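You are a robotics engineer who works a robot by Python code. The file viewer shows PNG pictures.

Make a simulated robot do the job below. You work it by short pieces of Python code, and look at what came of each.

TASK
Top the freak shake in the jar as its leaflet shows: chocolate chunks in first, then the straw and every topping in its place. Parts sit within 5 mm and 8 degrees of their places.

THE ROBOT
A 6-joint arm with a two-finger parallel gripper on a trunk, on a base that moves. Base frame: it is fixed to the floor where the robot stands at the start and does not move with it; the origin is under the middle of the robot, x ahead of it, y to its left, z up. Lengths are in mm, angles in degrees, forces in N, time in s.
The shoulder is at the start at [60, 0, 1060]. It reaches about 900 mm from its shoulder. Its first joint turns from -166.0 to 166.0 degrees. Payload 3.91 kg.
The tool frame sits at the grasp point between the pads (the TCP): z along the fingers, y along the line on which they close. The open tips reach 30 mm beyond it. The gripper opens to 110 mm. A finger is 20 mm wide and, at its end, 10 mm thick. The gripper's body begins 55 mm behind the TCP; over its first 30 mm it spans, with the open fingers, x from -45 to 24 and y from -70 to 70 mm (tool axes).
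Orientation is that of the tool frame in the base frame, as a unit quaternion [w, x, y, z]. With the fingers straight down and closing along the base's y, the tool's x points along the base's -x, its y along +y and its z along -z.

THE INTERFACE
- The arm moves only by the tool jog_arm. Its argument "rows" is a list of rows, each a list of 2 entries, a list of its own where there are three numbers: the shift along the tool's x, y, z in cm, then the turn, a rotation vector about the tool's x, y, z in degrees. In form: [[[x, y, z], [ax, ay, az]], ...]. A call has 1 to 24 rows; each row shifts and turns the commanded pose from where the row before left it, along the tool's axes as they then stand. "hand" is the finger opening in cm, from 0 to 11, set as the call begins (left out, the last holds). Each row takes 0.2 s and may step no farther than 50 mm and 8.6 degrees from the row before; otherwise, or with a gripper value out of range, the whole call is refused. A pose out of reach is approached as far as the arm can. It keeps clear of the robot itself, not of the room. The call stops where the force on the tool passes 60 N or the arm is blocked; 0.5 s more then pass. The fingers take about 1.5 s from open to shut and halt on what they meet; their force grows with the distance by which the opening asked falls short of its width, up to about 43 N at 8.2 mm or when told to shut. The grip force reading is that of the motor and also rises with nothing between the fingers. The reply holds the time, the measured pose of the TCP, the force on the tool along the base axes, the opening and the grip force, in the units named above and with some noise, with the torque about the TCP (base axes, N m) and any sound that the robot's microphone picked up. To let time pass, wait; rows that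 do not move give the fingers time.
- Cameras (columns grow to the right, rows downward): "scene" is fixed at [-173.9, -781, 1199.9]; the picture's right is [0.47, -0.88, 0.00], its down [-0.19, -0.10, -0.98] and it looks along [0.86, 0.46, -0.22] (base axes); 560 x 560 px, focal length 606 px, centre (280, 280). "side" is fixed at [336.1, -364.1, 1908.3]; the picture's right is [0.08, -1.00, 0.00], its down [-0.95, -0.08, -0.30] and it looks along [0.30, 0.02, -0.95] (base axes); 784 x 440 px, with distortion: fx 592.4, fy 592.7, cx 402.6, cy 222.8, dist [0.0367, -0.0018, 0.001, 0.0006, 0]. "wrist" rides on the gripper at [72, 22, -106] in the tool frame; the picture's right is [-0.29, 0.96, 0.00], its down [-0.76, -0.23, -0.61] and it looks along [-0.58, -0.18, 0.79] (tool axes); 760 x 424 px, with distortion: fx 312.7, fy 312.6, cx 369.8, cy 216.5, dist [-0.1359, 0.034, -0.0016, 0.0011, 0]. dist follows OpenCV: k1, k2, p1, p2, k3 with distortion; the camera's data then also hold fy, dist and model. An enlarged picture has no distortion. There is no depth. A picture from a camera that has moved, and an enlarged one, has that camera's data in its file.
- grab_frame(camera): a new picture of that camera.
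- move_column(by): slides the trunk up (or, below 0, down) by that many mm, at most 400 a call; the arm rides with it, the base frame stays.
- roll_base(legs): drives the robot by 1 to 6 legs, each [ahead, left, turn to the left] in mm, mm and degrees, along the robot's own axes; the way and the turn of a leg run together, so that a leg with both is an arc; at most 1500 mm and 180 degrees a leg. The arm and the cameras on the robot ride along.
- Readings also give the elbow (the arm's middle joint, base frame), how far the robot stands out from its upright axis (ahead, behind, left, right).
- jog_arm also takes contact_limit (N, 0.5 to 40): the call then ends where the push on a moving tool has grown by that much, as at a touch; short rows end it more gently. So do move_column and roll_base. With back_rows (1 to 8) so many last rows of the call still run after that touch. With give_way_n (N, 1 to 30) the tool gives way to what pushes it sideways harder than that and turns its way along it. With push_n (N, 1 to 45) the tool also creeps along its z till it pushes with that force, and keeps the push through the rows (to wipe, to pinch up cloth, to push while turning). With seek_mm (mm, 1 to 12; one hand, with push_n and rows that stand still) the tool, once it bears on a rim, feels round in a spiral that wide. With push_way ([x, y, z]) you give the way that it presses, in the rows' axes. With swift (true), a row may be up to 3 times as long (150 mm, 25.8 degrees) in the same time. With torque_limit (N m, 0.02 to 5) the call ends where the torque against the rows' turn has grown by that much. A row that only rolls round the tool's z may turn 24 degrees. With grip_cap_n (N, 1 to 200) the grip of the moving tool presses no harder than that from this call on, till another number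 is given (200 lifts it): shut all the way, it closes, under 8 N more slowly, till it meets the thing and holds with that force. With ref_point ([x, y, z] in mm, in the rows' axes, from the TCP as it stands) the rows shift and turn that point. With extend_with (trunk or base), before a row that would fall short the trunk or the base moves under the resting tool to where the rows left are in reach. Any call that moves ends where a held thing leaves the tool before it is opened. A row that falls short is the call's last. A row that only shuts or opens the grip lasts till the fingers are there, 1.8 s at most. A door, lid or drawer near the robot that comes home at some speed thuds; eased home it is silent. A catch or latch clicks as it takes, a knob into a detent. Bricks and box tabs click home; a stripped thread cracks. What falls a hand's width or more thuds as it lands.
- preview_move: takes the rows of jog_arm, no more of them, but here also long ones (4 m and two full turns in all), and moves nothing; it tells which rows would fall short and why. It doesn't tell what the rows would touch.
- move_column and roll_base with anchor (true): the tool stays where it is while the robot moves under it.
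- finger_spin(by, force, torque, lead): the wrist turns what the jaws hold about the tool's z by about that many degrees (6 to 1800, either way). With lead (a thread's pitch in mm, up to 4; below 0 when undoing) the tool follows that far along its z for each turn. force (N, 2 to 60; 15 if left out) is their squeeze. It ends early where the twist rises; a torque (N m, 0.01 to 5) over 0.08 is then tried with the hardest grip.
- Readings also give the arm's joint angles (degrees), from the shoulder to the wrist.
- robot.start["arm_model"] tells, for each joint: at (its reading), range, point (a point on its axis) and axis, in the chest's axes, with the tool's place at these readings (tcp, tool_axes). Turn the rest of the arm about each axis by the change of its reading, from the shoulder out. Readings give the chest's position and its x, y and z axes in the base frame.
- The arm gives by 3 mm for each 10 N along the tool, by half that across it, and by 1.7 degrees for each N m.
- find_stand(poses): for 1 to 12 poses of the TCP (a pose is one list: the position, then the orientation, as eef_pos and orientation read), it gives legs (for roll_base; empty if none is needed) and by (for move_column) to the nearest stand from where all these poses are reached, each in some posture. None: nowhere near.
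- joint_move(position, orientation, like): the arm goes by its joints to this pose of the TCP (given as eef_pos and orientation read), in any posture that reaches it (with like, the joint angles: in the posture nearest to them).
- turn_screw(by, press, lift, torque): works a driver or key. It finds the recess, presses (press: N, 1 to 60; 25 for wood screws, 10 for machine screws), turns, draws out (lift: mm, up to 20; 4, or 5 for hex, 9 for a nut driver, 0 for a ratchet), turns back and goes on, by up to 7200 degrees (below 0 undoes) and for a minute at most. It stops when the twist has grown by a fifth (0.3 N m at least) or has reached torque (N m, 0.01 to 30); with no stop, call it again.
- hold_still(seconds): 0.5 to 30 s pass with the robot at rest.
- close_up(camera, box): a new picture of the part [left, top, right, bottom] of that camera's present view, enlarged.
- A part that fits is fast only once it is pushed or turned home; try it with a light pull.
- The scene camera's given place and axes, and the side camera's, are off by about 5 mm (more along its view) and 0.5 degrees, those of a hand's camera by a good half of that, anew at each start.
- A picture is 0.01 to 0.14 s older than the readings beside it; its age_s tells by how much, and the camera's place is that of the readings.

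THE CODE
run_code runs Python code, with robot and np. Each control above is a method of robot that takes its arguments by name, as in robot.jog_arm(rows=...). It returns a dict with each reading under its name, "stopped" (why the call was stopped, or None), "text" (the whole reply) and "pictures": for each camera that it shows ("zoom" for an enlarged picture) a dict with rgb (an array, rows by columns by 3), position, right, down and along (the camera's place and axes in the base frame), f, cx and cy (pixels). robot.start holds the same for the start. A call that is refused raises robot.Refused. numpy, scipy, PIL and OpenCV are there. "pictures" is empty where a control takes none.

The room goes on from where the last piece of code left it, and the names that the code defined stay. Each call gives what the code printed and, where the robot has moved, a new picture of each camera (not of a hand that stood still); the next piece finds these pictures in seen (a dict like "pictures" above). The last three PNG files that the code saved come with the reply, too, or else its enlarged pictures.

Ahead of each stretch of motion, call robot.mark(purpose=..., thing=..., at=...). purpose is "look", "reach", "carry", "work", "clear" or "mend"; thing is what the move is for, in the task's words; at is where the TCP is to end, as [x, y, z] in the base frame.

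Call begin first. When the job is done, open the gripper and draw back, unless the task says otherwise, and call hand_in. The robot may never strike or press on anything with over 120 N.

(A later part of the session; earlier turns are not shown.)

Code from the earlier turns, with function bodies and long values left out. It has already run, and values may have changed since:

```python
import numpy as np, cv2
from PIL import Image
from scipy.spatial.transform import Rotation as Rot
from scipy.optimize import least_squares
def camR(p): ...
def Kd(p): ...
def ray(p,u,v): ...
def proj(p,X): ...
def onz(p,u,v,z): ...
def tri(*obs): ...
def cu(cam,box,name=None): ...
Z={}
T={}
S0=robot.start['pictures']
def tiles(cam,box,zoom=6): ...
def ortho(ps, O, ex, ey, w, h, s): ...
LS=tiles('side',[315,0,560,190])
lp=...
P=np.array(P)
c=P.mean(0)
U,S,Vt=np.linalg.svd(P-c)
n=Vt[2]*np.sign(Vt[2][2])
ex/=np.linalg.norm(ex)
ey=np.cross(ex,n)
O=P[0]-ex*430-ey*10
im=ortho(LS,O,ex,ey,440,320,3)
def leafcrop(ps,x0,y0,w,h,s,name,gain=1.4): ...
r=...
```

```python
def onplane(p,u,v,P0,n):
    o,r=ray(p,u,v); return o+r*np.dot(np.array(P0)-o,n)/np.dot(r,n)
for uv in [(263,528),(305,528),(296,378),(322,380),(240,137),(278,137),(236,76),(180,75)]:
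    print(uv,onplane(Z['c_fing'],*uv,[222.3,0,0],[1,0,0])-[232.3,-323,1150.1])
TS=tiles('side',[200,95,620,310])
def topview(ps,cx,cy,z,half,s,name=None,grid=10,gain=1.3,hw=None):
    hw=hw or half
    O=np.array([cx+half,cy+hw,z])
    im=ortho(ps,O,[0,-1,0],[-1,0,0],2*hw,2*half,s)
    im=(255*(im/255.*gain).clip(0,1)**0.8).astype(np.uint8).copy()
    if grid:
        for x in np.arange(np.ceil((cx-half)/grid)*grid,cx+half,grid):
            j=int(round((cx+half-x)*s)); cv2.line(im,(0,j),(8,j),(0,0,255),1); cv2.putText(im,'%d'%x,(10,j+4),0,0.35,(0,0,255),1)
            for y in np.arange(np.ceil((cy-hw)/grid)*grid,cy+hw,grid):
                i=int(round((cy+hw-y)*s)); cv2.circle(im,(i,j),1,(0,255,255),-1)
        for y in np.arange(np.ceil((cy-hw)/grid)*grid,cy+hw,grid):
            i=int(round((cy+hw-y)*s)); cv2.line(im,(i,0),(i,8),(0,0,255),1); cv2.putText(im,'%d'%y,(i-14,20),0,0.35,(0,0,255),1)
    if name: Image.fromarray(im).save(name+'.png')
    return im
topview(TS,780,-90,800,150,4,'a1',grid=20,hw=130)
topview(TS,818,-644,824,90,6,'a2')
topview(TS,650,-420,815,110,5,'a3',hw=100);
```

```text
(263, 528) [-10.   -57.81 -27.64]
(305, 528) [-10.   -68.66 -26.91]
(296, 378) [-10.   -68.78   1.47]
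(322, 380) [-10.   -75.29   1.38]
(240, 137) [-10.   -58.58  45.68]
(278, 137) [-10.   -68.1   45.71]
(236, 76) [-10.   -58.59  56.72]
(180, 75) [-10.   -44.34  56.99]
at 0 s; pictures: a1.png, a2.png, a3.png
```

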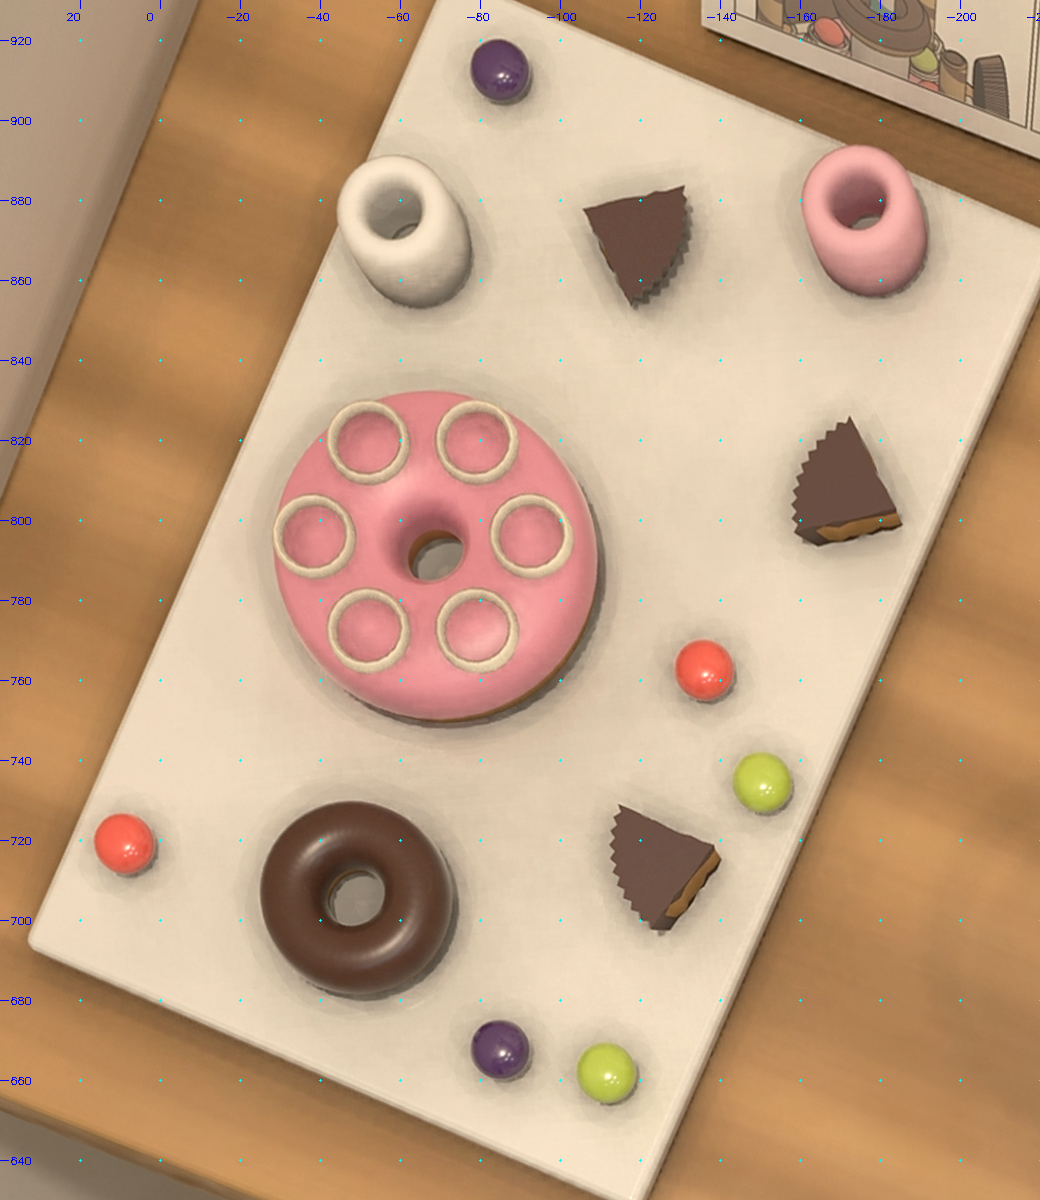

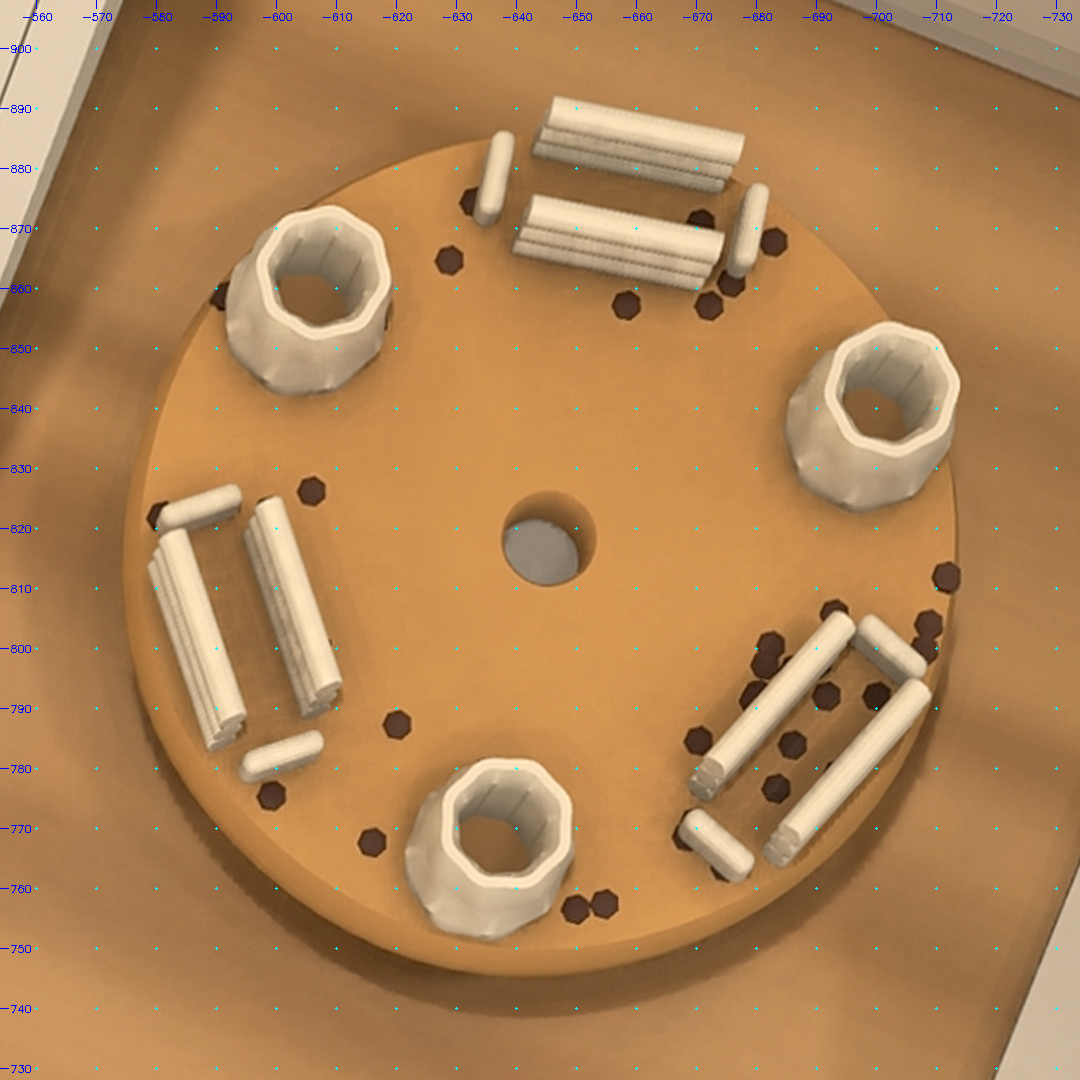

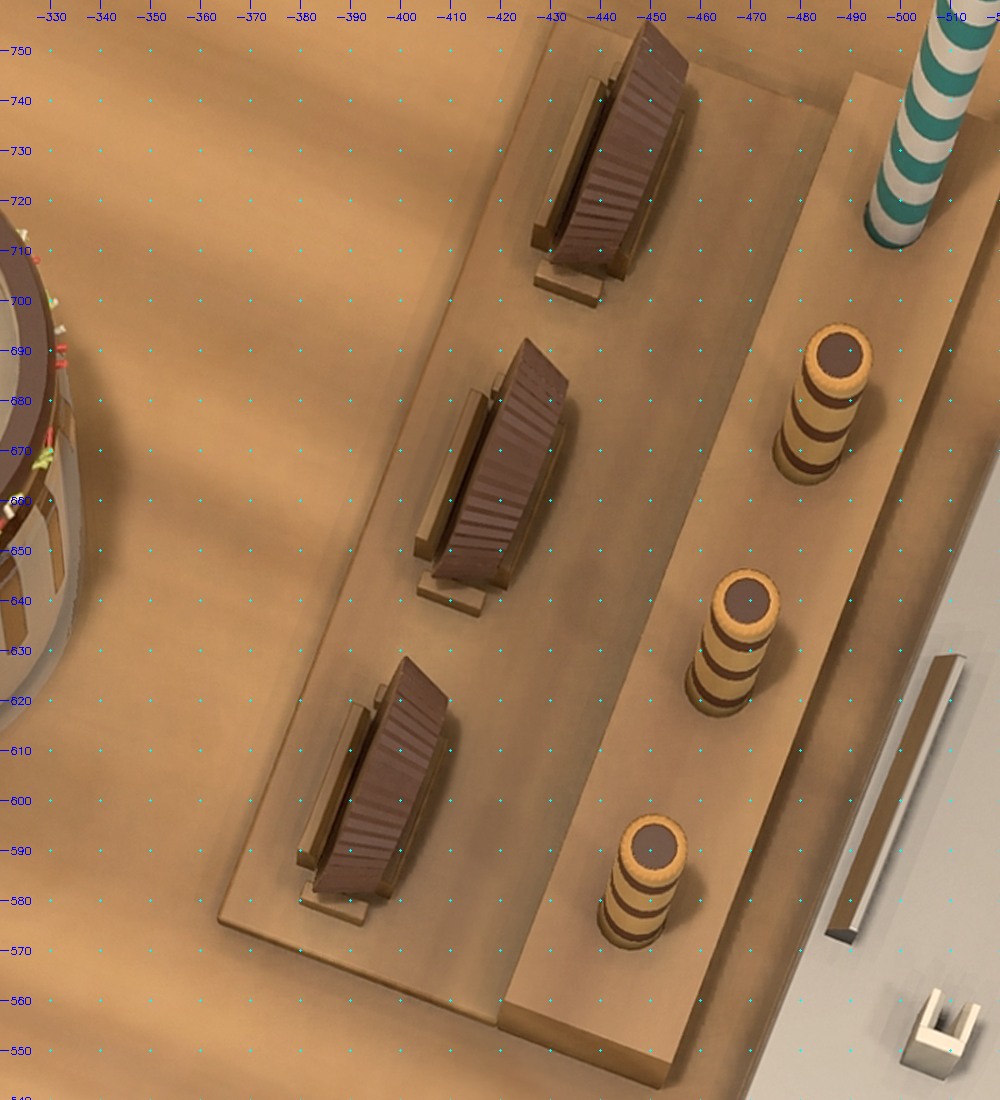

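```python
CS=tiles('scene',[115,255,545,460])
def sideview(ps,P,w,zlo,zhi,s,name=None,cam=None,grid=10,gain=1.3):
    o=np.array(ps[0]['position']); d=np.array([P[0]-o[0],P[1]-o[1],0]); d/=np.linalg.norm(d); e=np.array([d[1],-d[0],0])
    O=np.array([P[0],P[1],zhi])-e*w
    im=ortho(ps,O,e,[0,0,-1],2*w,zhi-zlo,s)
    im=(255*(im/255.*gain).clip(0,1)**0.8).astype(np.uint8).copy()
    for z in np.arange(np.ceil(zlo/grid)*grid,zhi,grid):
        j=int(round((zhi-z)*s)); cv2.putText(im,'%d'%z,(2,j+4),0,0.4,(0,0,255),1)
        for a in np.arange(-np.floor(w/grid)*grid,w,grid):
            cv2.circle(im,(int(round((a+w)*s)),j),1,(0,255,255),-1)
    if name: Image.fromarray(im).save(name+'.png')
    return im
topview(TS,655,-291,916,55,9,'a1')
sideview(CS,[655,-291],60,770,940,7,'a2')
sideview(CS,[789,-68],65,775,850,9,'a3');
```

```text
at 0 s; pictures: a1.png, a2.png, a3.png
```

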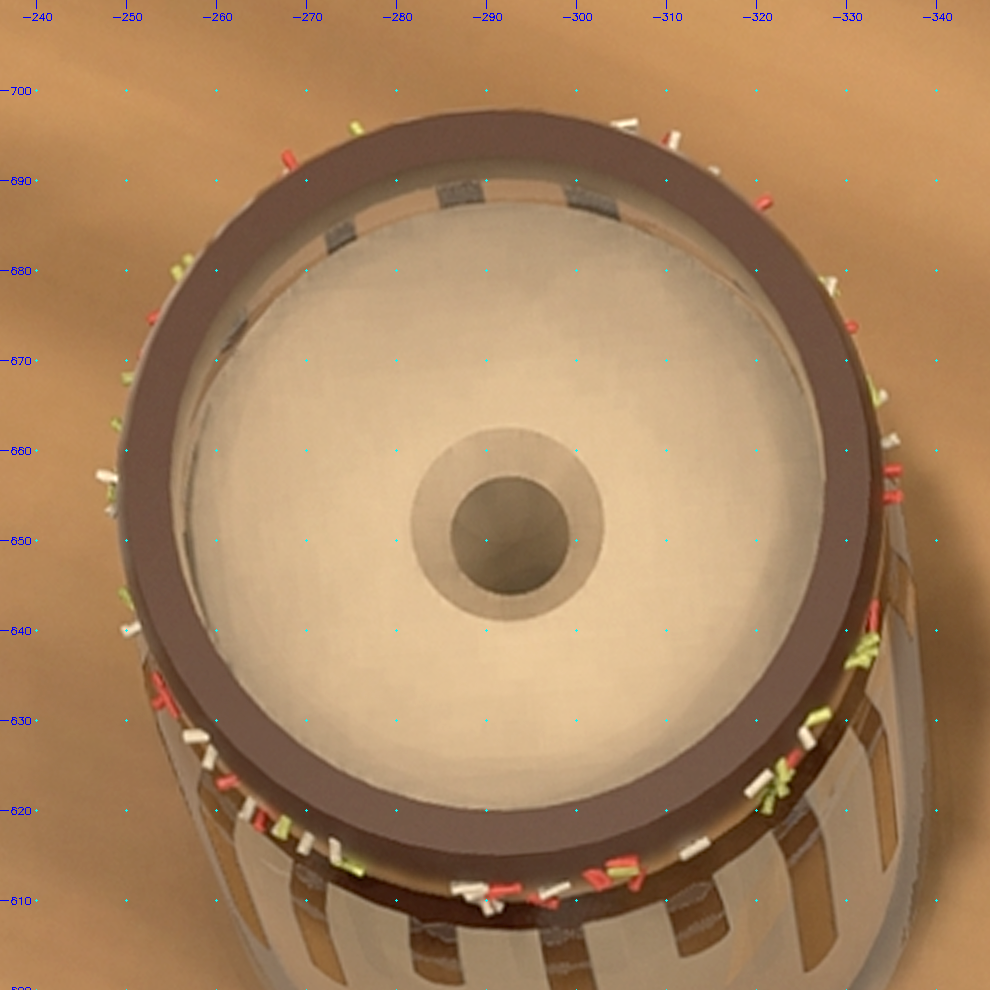

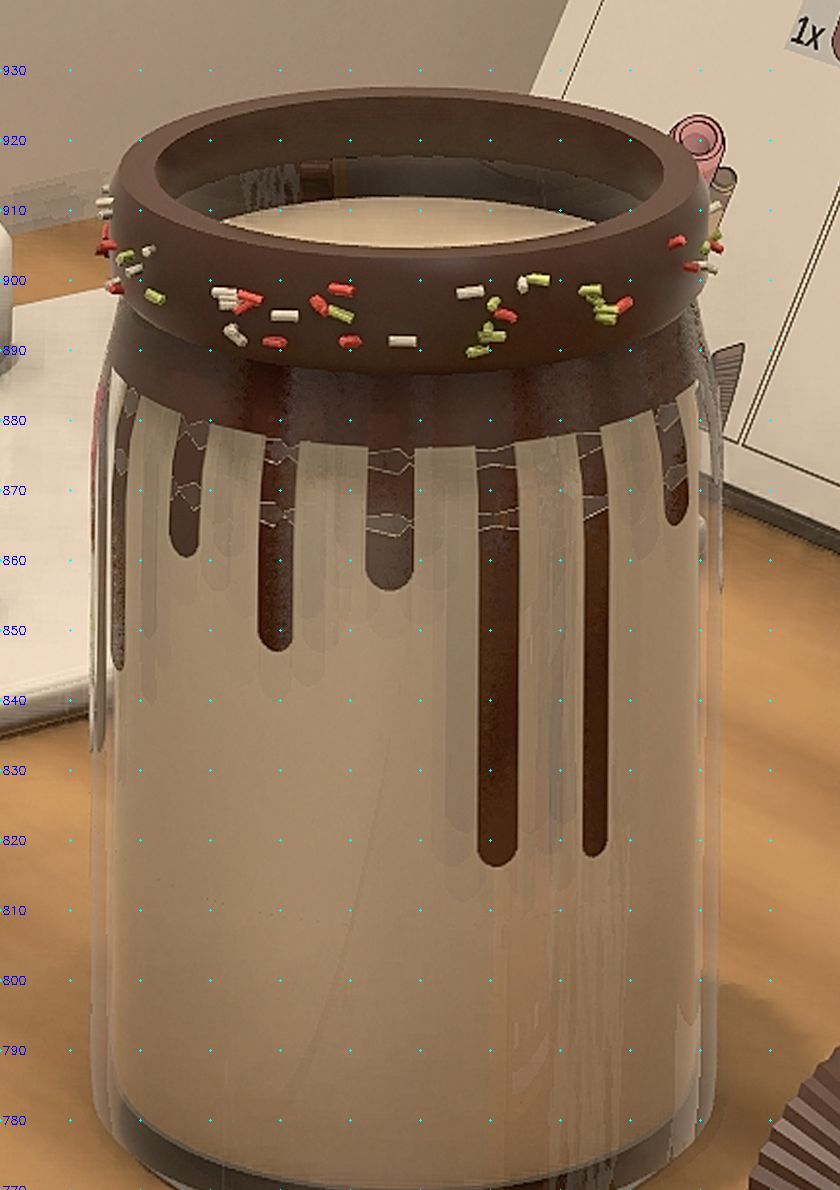

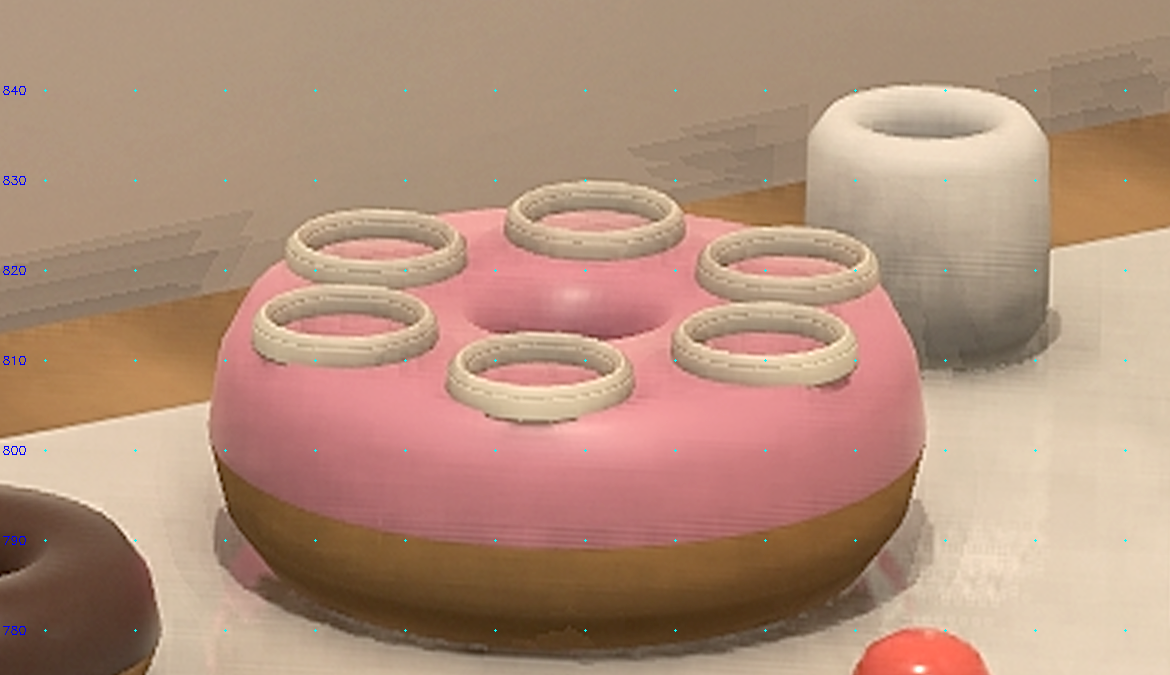

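```python
AM=robot.start['arm_model']
JI=[0,1,3,4,5,6]
q0=np.array(AM['at'],float); PT=np.array(AM['point'],float); AX=np.array(AM['axis'],float); RG=np.array(AM['range'],float)
Rt0=np.array(AM['tool_axes'],float).T; tcp0=np.array(AM['tcp'],float)
def fk(q,pts=False):
    R=np.eye(3); t=np.zeros(3); out=[]
    for i in JI:
        a=AX[i]/np.linalg.norm(AX[i]); Ri=Rot.from_rotvec(a*np.radians(q[i]-q0[i])).as_matrix()
        out.append(R@PT[i]+t)
        t=R@(PT[i]-Ri@PT[i])+t; R=R@Ri
    if pts: return R@tcp0+t,R@Rt0,np.array(out)
    return R@tcp0+t,R@Rt0
def Rz(a): return Rot.from_euler('z',a,degrees=True).as_matrix()
def toolR(psi,lean=0.):
    # psi: world direction of tool +x; lean>0: fingers tip toward tool +x (hand leans to -x)
    x=np.array([np.cos(np.radians(psi)),np.sin(np.radians(psi)),0]); z=np.array([0,0,-1.]); y=np.cross(z,x)
    return np.column_stack([x,y,z])@Rot.from_euler('y',lean,degrees=True).as_matrix()
def ik(p,R,base,qs=None):
    Rb=Rz(base[2]); pc=Rb.T@(np.array(p)-[base[0],base[1],base[3]]); Rc=Rb.T@R
    if qs is None:
        w=pc-205*Rc[:,2]; al=np.degrees(np.arctan2(w[1],w[0]-60)); psi=np.degrees(np.arctan2(Rc[1,0],Rc[0,0]))
        qs=np.array([-al,40,0,70,0,70,((al+180-psi)+180)%360-180])
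    def f(x):
        q=np.zeros(7); q[JI]=x; pp,RR=fk(q)
        return np.r_[pp-pc,200*Rot.from_matrix(RR@Rc.T).as_rotvec()]
    s=least_squares(f,np.array(qs,float)[JI],method='lm'); q=np.zeros(7); q[JI]=s.x
    marg=min(min(q[i]-RG[i,0],RG[i,1]-q[i]) for i in JI)
    return q,np.linalg.norm(s.fun),marg
s=S0['side']
A=onz(s,188,213,785); B=onz(s,640,430,785); C=onz(s,313,12,785); print(A,B,C, np.degrees(np.arctan2(*(B-A)[1::-1])))
TH=-21.3
def uv(X): return (Rz(-TH)@np.array([X[0],X[1],0]))[:2]
def xy(u,v): return (Rz(TH)@np.array([u,v,0]))[:2]
print(uv(A),uv(B),uv(C))
for k in T: print(k,uv(T[k]),T[k][2])
for nm,px,z in [('wallfloor',(275,258),0),('wallfloor2',(165,438),0),('leaf2 BL',(590,252),786),('leaf2 TL',(671,130),1043),('leaf1BL',(317,108),786),('leaf1BR',(497,188),786),('base',(260,419),300)]:
    print(nm,uv(onz(s,*px,z)))
Z['w_a']=cu('wrist',[230,100,600,300],'a1')
Z['c_b']=cu('scene',[80,340,300,560],'a2')
```

```text
[679.86  92.37 785.  ] [ 342.92 -785.61  785.  ] [1170.04  -96.61  785.  ] -110.99511531642447
[599.87 333.02] [ 604.87 -607.38] [1125.21  335.01]
red1 [665.89 272.45] 796.245877339685
pur1 [652.5  166.29] 795.3093568218973
grn1 [656.51 138.95] 795.5050795615514
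red2 [760.05 153.12] 795.1980368491306
grn2 [738.94 129.12] 794.9102589545712
wmtop [831.47 257.17] 817.2569237735466
ring_a [742.95 202.09] 817.4579458725021
traycorner [630.35 122.42] 787.212544468692
traycorner2 [634.55 287.06] 790.3926467794271
jartop [716.32 -32.53] 915.7493268235337
w1 [ 700.14 -204.59] 868.3679035307574
w2 [ 750.34 -203.97] 868.2131851578033
w3 [ 800.   -203.39] 868.195188963836
strawtop [ 850.09 -203.46] 1011.9490525575492
cookhole [ 995.89 -302.8 ] 824.0235752149212
sockA [1015.49 -251.33] 840.9209329613517
sockB [ 942.34 -311.41] 840.3461833085832
sockC [1032.08 -344.86] 839.6147782760174
leafTR [1064.96 -202.66] 1043.5528734708093
rackc [ 674.16 -126.47] 785.212726882883
wallfloor [698.76 375.57]
wallfloor2 [ 72.52 395.11]
leaf2 BL [ 873.3  -415.67]
leaf2 TL [1021.39 -414.91]
leaf1BL [917.92 213.3 ]
leaf1BR [ 917.45 -200.61]
base [273.14 105.67]
at 0 s; pictures: a1.png, a2.png
```

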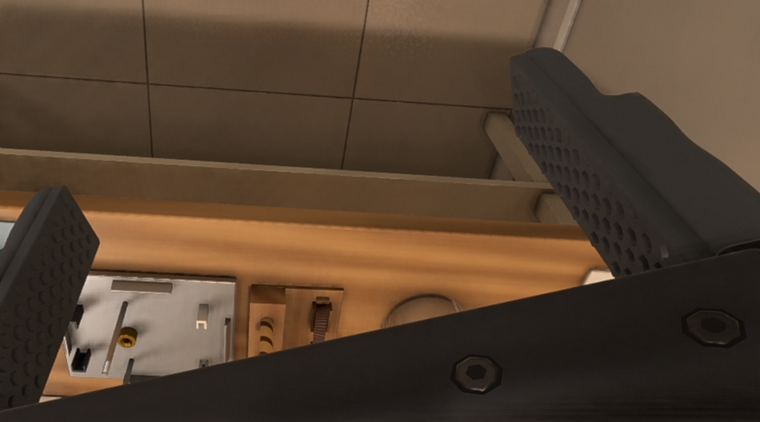

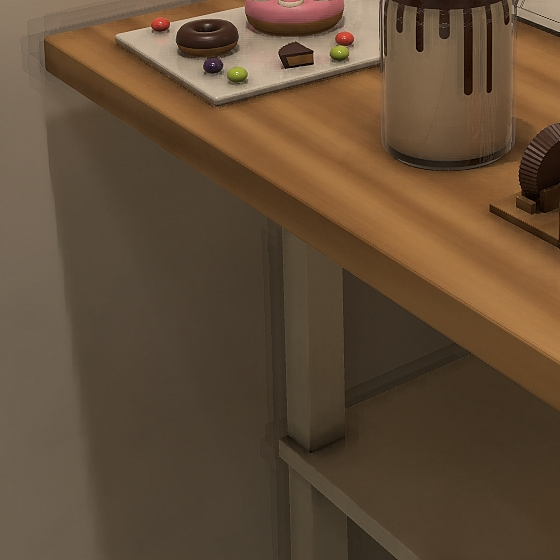

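```python
TH=-21.0
tests={
'pur2':([908,-87,822],toolR(160)),
'red1':([719,10,822],toolR(70)),
'pinkm':([866,-180,830],toolR(160)),
'chunkA':([866,-120,826],toolR(103.5)),
'w1':([578,-445,875],toolR(160)),
'strawhi':([718,-498,1150],toolR(160)),
'jarhi':([656,-291,1160],toolR(160)),
'jarlo':([656,-291,945],toolR(160)),
'cookB':([765,-633,858],toolR(-12)),
'cookB2':([765,-633,858],toolR(168)),
'cookRail':([801-13,-592-5,852],toolR(18,30)),
'cookRailHi':([801-13,-592-5,1060],toolR(18,30)),
'cookRailF':([656+8+13,-291-53+2,953],toolR(189,30)),
'cookRailFhi':([656+8+13,-291-53+2,1065],toolR(189,30)),
}
for ub,vb in [(270,-40),(300,-40),(290,-70)]:
    b=[*xy(ub,vb),TH,1060]; print(ub,vb,b)
    for k,(p,R) in tests.items():
        q,e,m=ik(p,R,b); print('  ',k,q.round(0),round(e,1),round(m))
```

```text
270 -40 [np.float64(237.7319971724325), np.float64(-134.10256343711916), -21.0, 1060]
   pur2 [-27.  71.   0.  47.   0.  63.  26.] 0.0 45
   red1 [-42.  52.   0.  89.   0.  39. 131.] 0.0 41
   pinkm [-19.  63.   0.  61.   0.  56.  18.] 0.0 55
   chunkA [-25.  64.   0.  61.   0.  55.  80.] 0.0 54
   w1 [ 25.  40.   0. 100.   0.  40. -26.] 0.0 52
   strawhi [ 18.  39.   0.  46.   0.  94. -19.] 0.0 21
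   jarhi [-0. 13.  0. 81.  0. 85. -1.] 0.0 30
   jarlo [ -0.  29.   0. 101.   0.  49.  -1.] 0.0 51
   cookB [ 24.  78.   0.  25.   0.  77. 147.] 0.0 23
   cookB2 [ 24.  78.   0.  25.   0.  77. -33.] 0.0 23
   cookRail [29. 70.  0. 47. 34. 56. 94.] 0.0 45
   cookRailHi [ 29.  56.   0.  38.  29.  76. 107.] 0.0 36
   cookRailF [ -2.  47.   0.  75. -14.  85. -24.] 0.0 30
   cookRailFhi [ -2.  38.   0.  69. -14. 100. -28.] 0.0 15
300 -40 [np.float64(265.73940996734854), np.float64(-144.85360192347818), -21.0, 1060]
   pur2 [-29.  67.   0.  55.   0.  58.  28.] 0.0 51
   red1 [-45.  50.   0.  94.   0.  36. 134.] 0.0 38
   pinkm [-20.  60.   0.  69.   0.  51.  19.] 0.0 58
   chunkA [-26.  61.   0.  68.   0.  51.  81.] 0.0 57
   w1 [ 26.  38.   0. 105.   0.  37. -27.] 0.0 47
   strawhi [ 19.  34.   0.  54.   0.  91. -20.] 0.0 24
   jarhi [-1.  9.  0. 86.  0. 85. -0.] 0.0 30
   jarlo [ -1.  26.   0. 107.   0.  47.  -0.] 0.0 45
   cookB [ 25.  72.   0.  37.   0.  71. 146.] 0.0 26
   cookB2 [ 25.  72.   0.  37.   0.  71. -34.] 0.0 35
   cookRail [30. 67.  0. 55. 36. 53. 90.] 0.0 51
   cookRailHi [ 30.  51.   0.  47.  29.  73. 104.] 0.0 42
   cookRailF [ -2.  43.   0.  82. -14.  82. -23.] 0.0 33
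   cookRailFhi [ -2.  33.   0.  76. -14.  98. -27.] 0.0 17
290 -70 [np.float64(245.6525672160175), np.float64(-169.27733522294122), -21.0, 1060]
   pur2 [-31.  70.   0.  48.   0.  62.  30.] 0.0 46
   red1 [-47.  53.   0.  88.   0.  40. 136.] 0.0 36
   pinkm [-22.  62.   0.  63.   0.  54.  21.] 0.0 56
   chunkA [-28.  63.   0.  62.   0.  55.  84.] 0.0 55
   w1 [ 22.  38.   0. 106.   0.  37. -23.] 0.0 46
   strawhi [ 15.  34.   0.  54.   0.  91. -16.] 0.0 24
   jarhi [-5. 10.  0. 85.  0. 85.  4.] 0.0 30
   jarlo [ -5.  27.   0. 105.   0.  48.   4.] 0.0 47
   cookB [ 23.  71.   0.  39.   0.  70. 148.] 0.0 24
   cookB2 [ 23.  71.   0.  39.   0.  70. -32.] 0.0 37
   cookRail [27. 66.  0. 57. 37. 50. 91.] 0.0 52
   cookRailHi [ 27.  50.   0.  49.  29.  71. 106.] 0.0 44
   cookRailF [ -5.  44.   0.  79. -12.  84. -21.] 0.0 31
   cookRailFhi [ -5.  35.   0.  73. -12.  99. -24.] 0.0 16
at 0 s; pictures: none, as the robot has not moved
```

```python
LOG=[]
def q2R(q): return Rot.from_quat([q[1],q[2],q[3],q[0]]).as_matrix()
def show(r):
    print({k:r[k] for k in ('stopped','clock','eef_pos','orientation','force','wrist_torque','grip_width','grasp_force','joint angles','robot x, y, heading','chest position') if k in r})
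tgt=xy(280,-40); al=(Rz(10.5)@np.r_[tgt,0])[:2]/0.9944; print(tgt,al)
endp=np.r_[tgt,0]+Rz(TH)@np.array([231,-323,1151])
robot.mark(purpose='reach',thing='chocolate chunk',at=[float(v) for v in endp])
r=robot.roll_base(legs=[[float(al[0]),float(al[1]),TH]])
LOG.append(r); print(r['text']); print(endp)
for c,p in r['pictures'].items(): print(c,p['position'])
```

```text
[ 247.07 -137.69] [269.53 -90.86]
clock: 2.2
eef_pos: [346.8, -522.9, 1150.4]
orientation: [0.0, 0.185, 0.983, 0.0]
force: [0.8, 0.2, -0.1]
wrist_torque: [0.01, 0.02, 0.0]
grip_width: 109.9
grasp_force: 0.1
joint angles: [62.1, 10.3, 0.0, 86.2, 0.0, 83.6, -62.1]
elbow: [308.4, -195.3, 1423.6]
trunk travel left (down, up): [-500.0, 90.0]
robot x, y, heading: [250.0, -138.4, -21.2]
stands out: [296.0, 296.0, 296.0, 393.0]
chest position: [247.1, -138.5, 1061.1]
chest axes: [[0.932, -0.3626, -0.0001], [0.3626, 0.932, 0.0001], [0.0, -0.0002, 1.0]]
[ 346.97 -522.02 1151.  ]
at 2 s; pictures: scene, wrist, side
```

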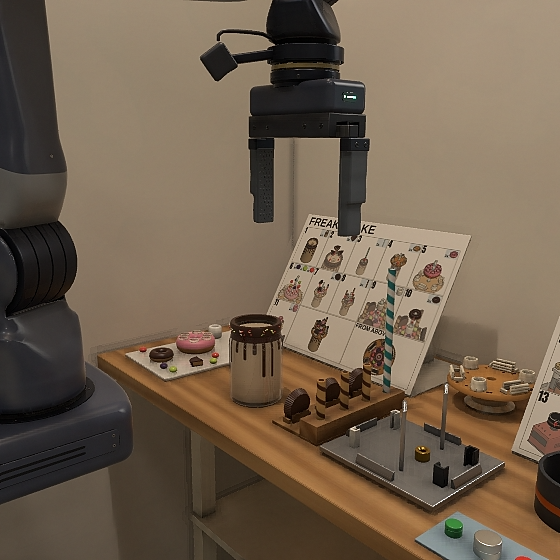

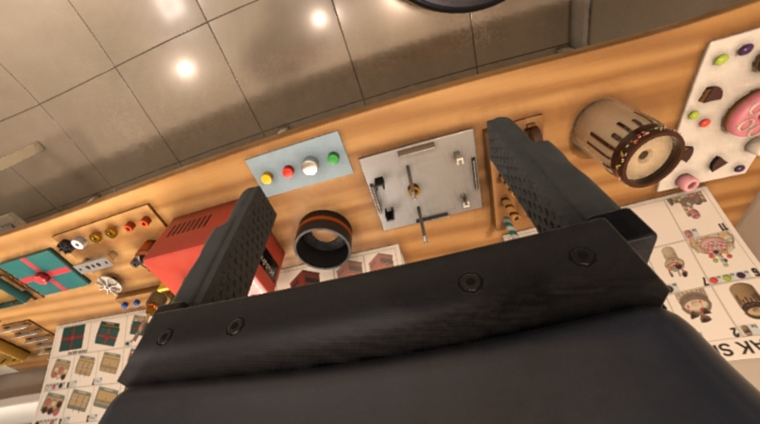

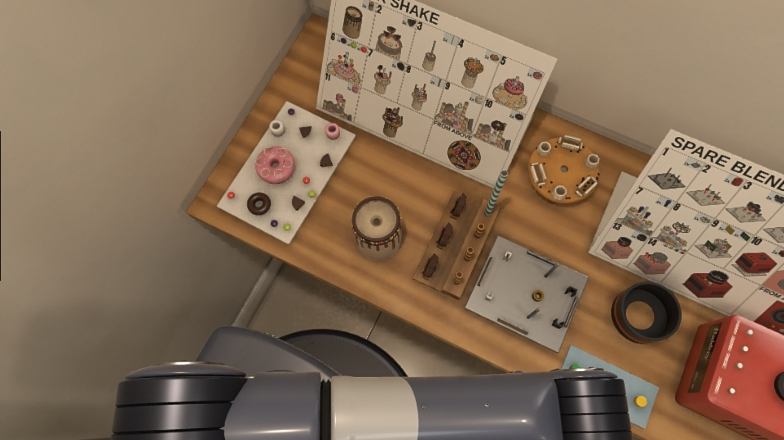

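```python
V={}
def snap(name,r,wt=None):
    d={'r':{k:v for k,v in r.items() if k!='pictures'}}
    d['w']=robot.grab_frame(camera='wrist')['pictures']['wrist']
    V[name]=d
    R=q2R(np.array(r['orientation'])/np.linalg.norm(r['orientation']))
    p=d['w']; print('cam in tool',R.T@(np.array(p['position'])-r['eef_pos']), 'campos',p['position'])
    return d
d=snap('v1',r)
Mw=np.array([[-0.2914,0.9566,-0.0011],[-0.7604,-0.2324,-0.6065],[-0.5804,-0.1759,0.7951]])
print(camR(d['w'])@q2R(r['orientation']))
q=np.array(r['joint angles']); p,R=fk(q); Cx=np.array(r['chest axes']).T; print(Cx@p+r['chest position'])
d['c']=cu('scene',[190,0,440,250],'a1')
d['cf']=cu('scene',[245,125,375,255],'a2')
d['w1']=cu('wrist',[560,20,760,200],'a3')
d['w2']=cu('wrist',[240,110,560,260])
print(d['w1']['rgb'].shape,d['w1']['f'])
```

```text
cam in tool [  72.66   21.99 -108.  ] campos [ 287.1 -476.  1258.4]
[[-0.29  0.96  0.  ]
 [-0.76 -0.23 -0.61]
 [-0.58 -0.18  0.79]]
[ 345.37 -523.33 1151.84]
(422, 760, 3) 636.8
at 2 s; pictures: a1.png, a2.png, a3.png
```

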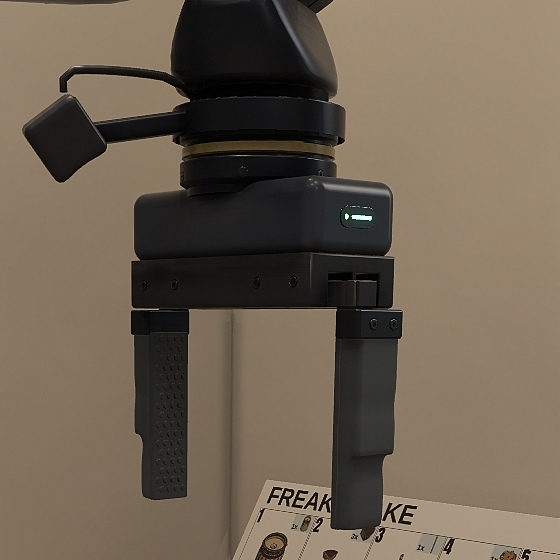

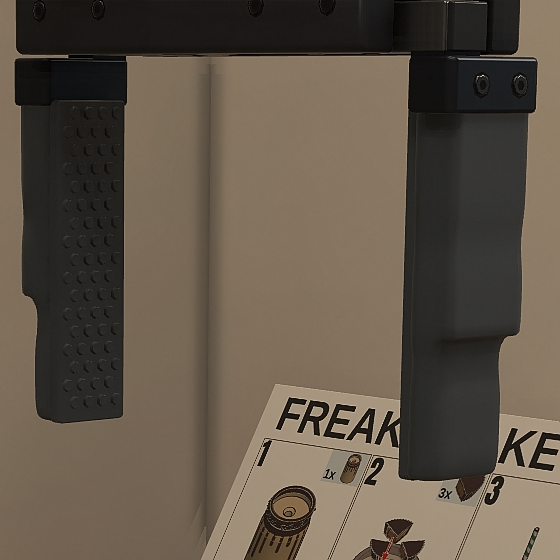

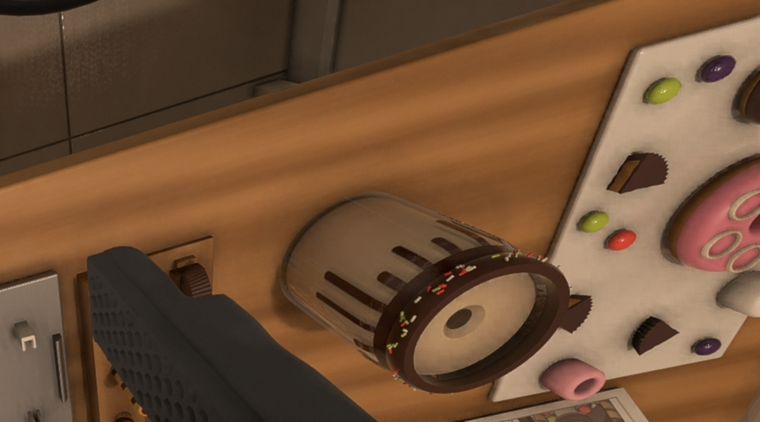

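```python
def poseR(c): return toolR(c[3],c[4])@Rot.from_euler('x',c[5],degrees=True).as_matrix()
def P6(w,prev):
    w=list(w); return np.array([prev[i] if (i>=len(w) or w[i] is None) else w[i] for i in range(6)],float)
def plan(start,wps,blend=30,v=45,w=8.2,acc=16,vend=None):
    W=[np.array(start,float)]
    for x in wps: W.append(P6(x,W[-1]))
    bl=blend if hasattr(blend,'__len__') else [blend]*len(W)
    pts=[W[0]]
    def lin(a,b,n=60): return [a+(b-a)*t for t in np.linspace(0,1,n)[1:]]
    cur=W[0]
    for i in range(1,len(W)-1):
        la=np.linalg.norm((W[i]-W[i-1])[:3]); lb=np.linalg.norm((W[i+1]-W[i])[:3])
        fa=min(bl[i-1]/max(la,1e-6),0.5 if i>1 else 0.9); fb=min(bl[i-1]/max(lb,1e-6),0.5 if i<len(W)-2 else 0.9)
        a=W[i]+(W[i-1]-W[i])*fa; b=W[i]+(W[i+1]-W[i])*fb
        pts+=lin(cur,a); pts+=[(1-t)**2*a+2*t*(1-t)*W[i]+t*t*b for t in np.linspace(0,1,40)[1:]]; cur=b
    pts+=lin(cur,W[-1]); pts=np.array(pts)
    d=np.diff(pts,axis=0); ds=np.maximum(np.linalg.norm(d[:,:3],axis=1),np.linalg.norm(d[:,3:],axis=1)*v/w)
    S=np.r_[0,np.cumsum(ds)]; L=S[-1]
    if L<1e-6: return [W[-1]]
    ss=np.linspace(0,L,2001); sm=(ss[1:]+ss[:-1])/2
    dec=acc if vend is None else vend
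    vv=np.minimum(v,np.minimum(np.sqrt(2*acc*sm+(acc*0.3)**2),np.sqrt(2*dec*(L-sm)+(dec*0.3)**2)))
    tt=np.r_[0,np.cumsum(np.diff(ss)/vv)]; n=max(1,int(np.ceil(tt[-1])))
    sk=np.interp(np.linspace(0,tt[-1],n+1)[1:],tt,ss)
    return [np.array([np.interp(s,S,pts[:,j]) for j in range(6)]) for s in sk]
def torows(start,path):
    rows=[];c=np.array(start,float)
    for n in path:
        R=poseR(c); sh=R.T@(n[:3]-c[:3])/10; rv=Rot.from_matrix(R.T@poseR(n)).as_rotvec(degrees=True)
        rows.append([[float(round(x,4)) for x in sh],[float(round(x,4)) for x in rv]]); c=n
    return rows
def meas(r):
    R=q2R(np.array(r['orientation'])/np.linalg.norm(r['orientation'])); return np.array(r['eef_pos'],float),R
HIST=[]
def runpath(path,hand=None,**kw):
    global CMD
    n=len(path); k=int(np.ceil(n/24)); sz=int(np.ceil(n/k))
    for i in range(0,n,sz):
        part=path[i:i+sz]; a=dict(rows=torows(CMD,part),**kw)
        if hand is not None and i==0: a['hand']=hand/10
        r=robot.jog_arm(**a); CMD=part[-1].copy()
        p,R=meas(r); er=Rot.from_matrix(R@poseR(CMD).T).as_rotvec(degrees=True)
        HIST.append((CMD.copy(),{k:v for k,v in r.items() if k!='pictures'}))
        print('t',r['clock'],'rows',len(part),'cmd',CMD,'err',p-CMD[:3],er,'F',r['force'],'T',r['wrist_torque'],'grip',r['grip_width'],r['grasp_force'],'stop',r['stopped'], [ (k,r[k]) for k in r if 'sound' in k or 'mean' in k])
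        if r['stopped']: print(r['text']); break
    return r
def go(wps,hand=None,blend=30,v=45,w=8.2,acc=16,vend=None,tail=0,**kw):
    path=plan(CMD,wps,blend,v,w,acc,vend); path+= [path[-1]]*tail
    return runpath(path,hand,**kw)
def mark(p,t,at): robot.mark(purpose=p,thing=t,at=[float(round(x,1)) for x in at[:3]])
Rm=camR(S0['wrist'])@np.diag([-1,1,-1.])
Rnow=camR(V['v1']['w']).T@Rm; print(np.degrees(np.arctan2(Rnow[1,0],Rnow[0,0])),Rnow[:,2]*57.3)
CMD=np.array([346.1,-523.1,1151.0,158.7,0,0])
p1=[*xy(680,-50),1075,152]
mark('reach','chocolate chunk',[716,-126,826])
r=go([p1])
print(r['text']); d=snap('v2',r)
```

```text
158.84168837958913 [  0.08  -0.16 -57.3 ]
t 5.6 rows 11 cmd [ 616.92 -290.37 1075.    152.      0.      0.  ] err [ 1.98 -2.53  0.  ] [ 0.22 -0.06  0.23] F [0.2, -0.1, -0.7] T [0.02, -0.02, -0.01] grip 109.9 0.1 stop None []
clock: 5.6
eef_pos: [618.9, -292.9, 1075.0]
orientation: [0.0, 0.24, 0.971, 0.002]
force: [0.2, -0.1, -0.7]
wrist_torque: [0.02, -0.02, -0.01]
grip_width: 109.9
grasp_force: 0.1
joint angles: [1.7, 10.1, 0.0, 100.0, 0.1, 69.9, 4.8]
elbow: [335.7, -172.8, 1426.3]
joints allow a turn about the tool's z of: [160.0, -170.0]
trunk travel left (down, up): [-500.0, 90.0]
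robot x, y, heading: [250.0, -138.3, -21.1]
stands out: [446.0, 296.0, 296.0, 296.0]
chest position: [247.6, -138.0, 1061.1]
chest axes: [[0.9321, -0.3623, -0.0003], [0.3623, 0.9321, -0.0004], [0.0005, 0.0003, 1.0]]
cam in tool [  74.18   21.98 -106.04] campos [ 563.4 -239.3 1181.2]
at 6 s; pictures: scene, wrist, side
```

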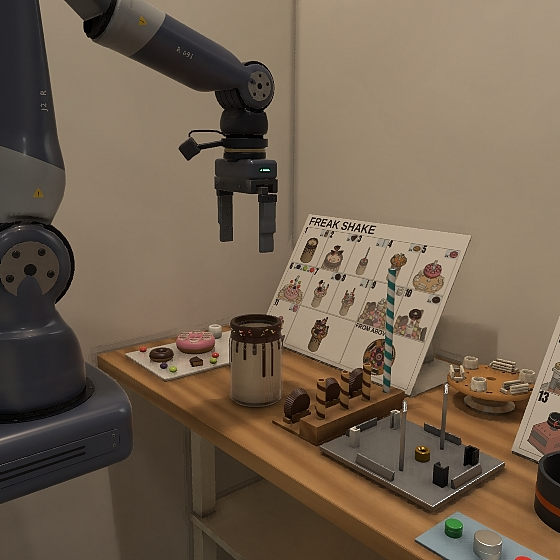

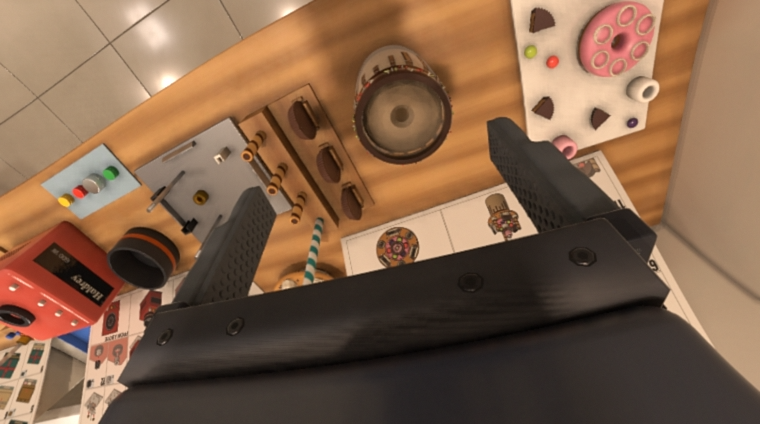

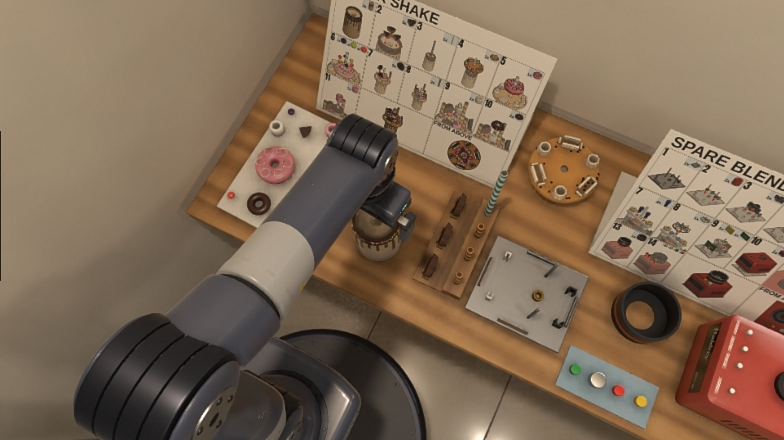

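```python
d=V['v2']
d['T']=tiles('wrist',[40,0,690,310],5)
d['cf']=cu('scene',[200,170,295,265],'a1')
print(len(d['T']))
topview(d['T'],780,-90,800,150,3,'a2',grid=20,hw=130)
topview(d['T'],655,-291,916,55,8,'a3');
```

```text
25
at 6 s; pictures: a1.png, a2.png, a3.png
```

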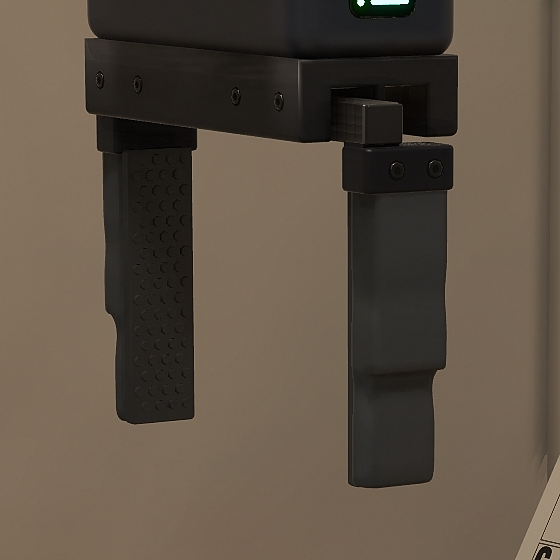

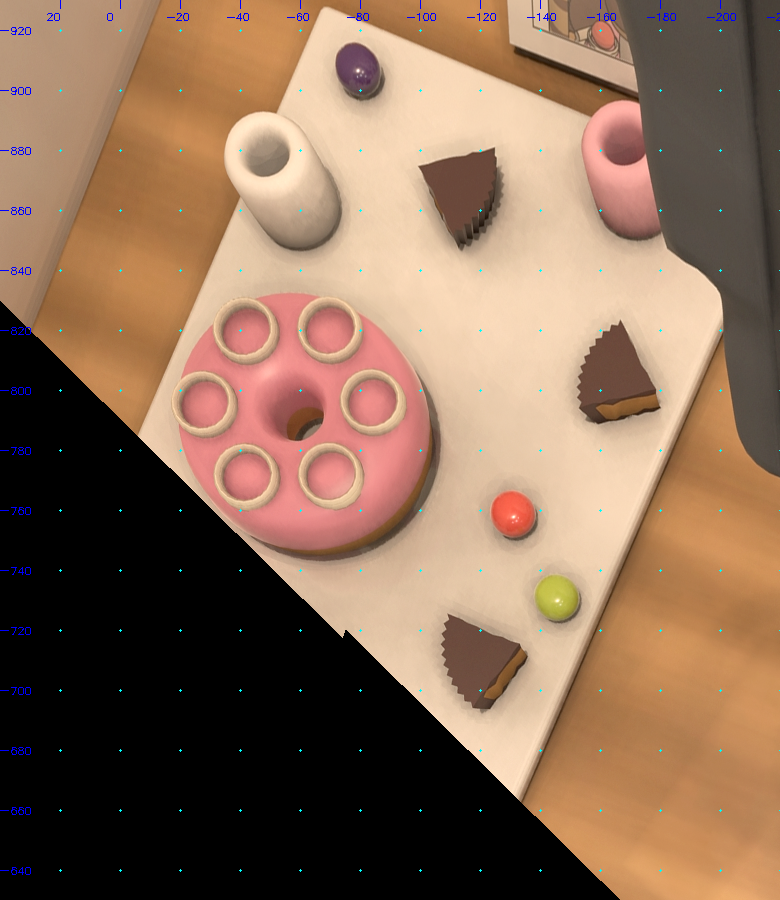

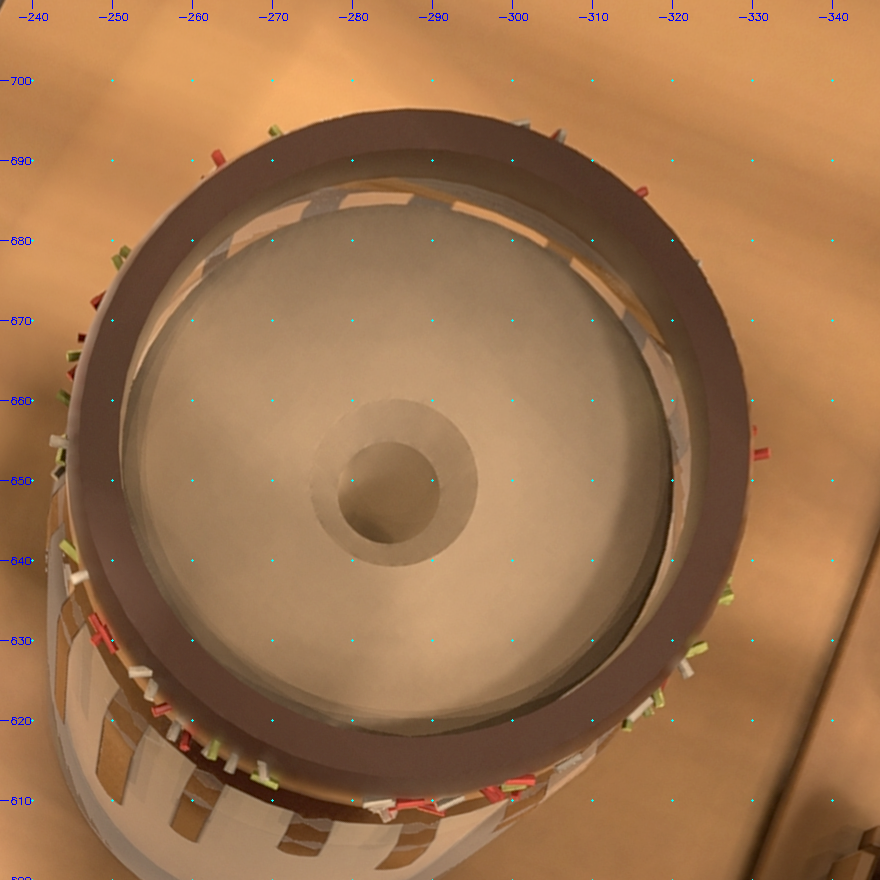

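```python
r=go([[716,-119,985,143],[716,-119,872,143]],hand=42,blend=80)
d=snap('v3',r)
```

```text
t 8.2 rows 10 cmd [ 716. -119.  872.  143.    0.    0.] err [ 0.9 -1.6 -0.8] [0.   0.   0.17] F [-0.5, -1.0, 0.2] T [0.02, 0.02, 0.01] grip 42.0 0.0 stop None []
cam in tool [  71.87   22.39 -107.3 ] campos [672.8 -59.6 978.5]
at 8 s; pictures: scene, wrist, side
```

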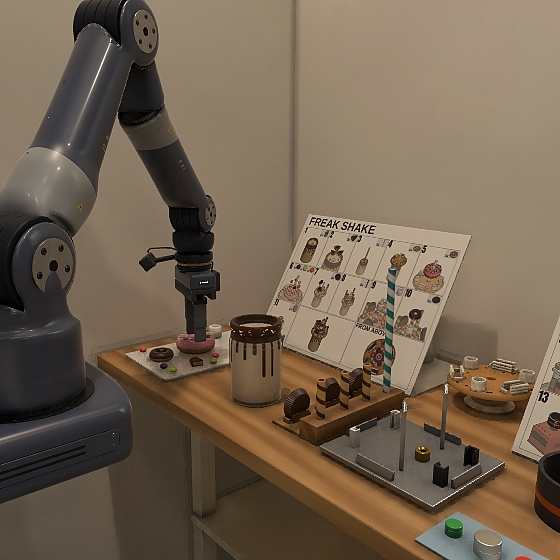

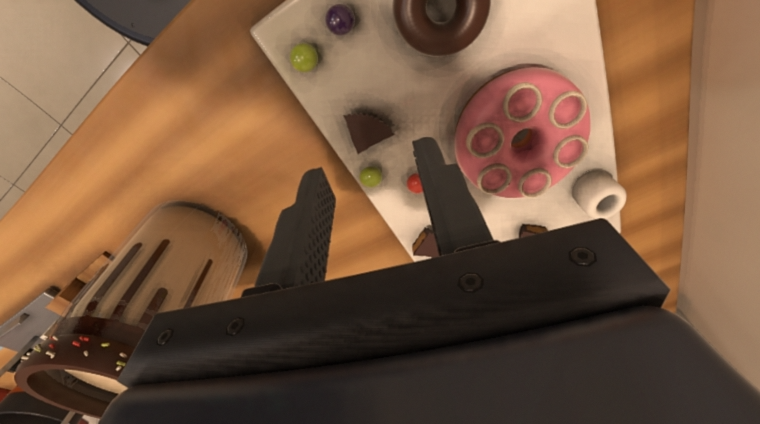

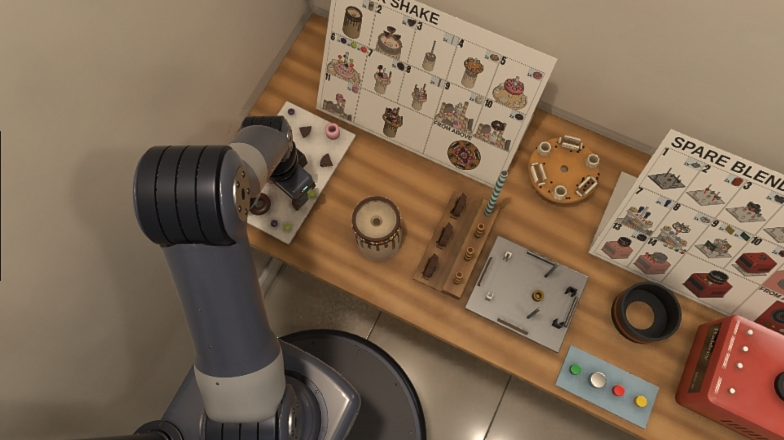

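```python
d=V['v3']
d['T']=tiles('wrist',[240,0,640,260],5)
d['cf']=cu('scene',[150,285,245,380],'a1')
d['wf']=cu('wrist',[280,100,480,211],'a2')
topview(d['T'],730,-90,800,110,4,'a3',grid=10,hw=100);
```

```text
at 8 s; pictures: a1.png, a2.png, a3.png
```

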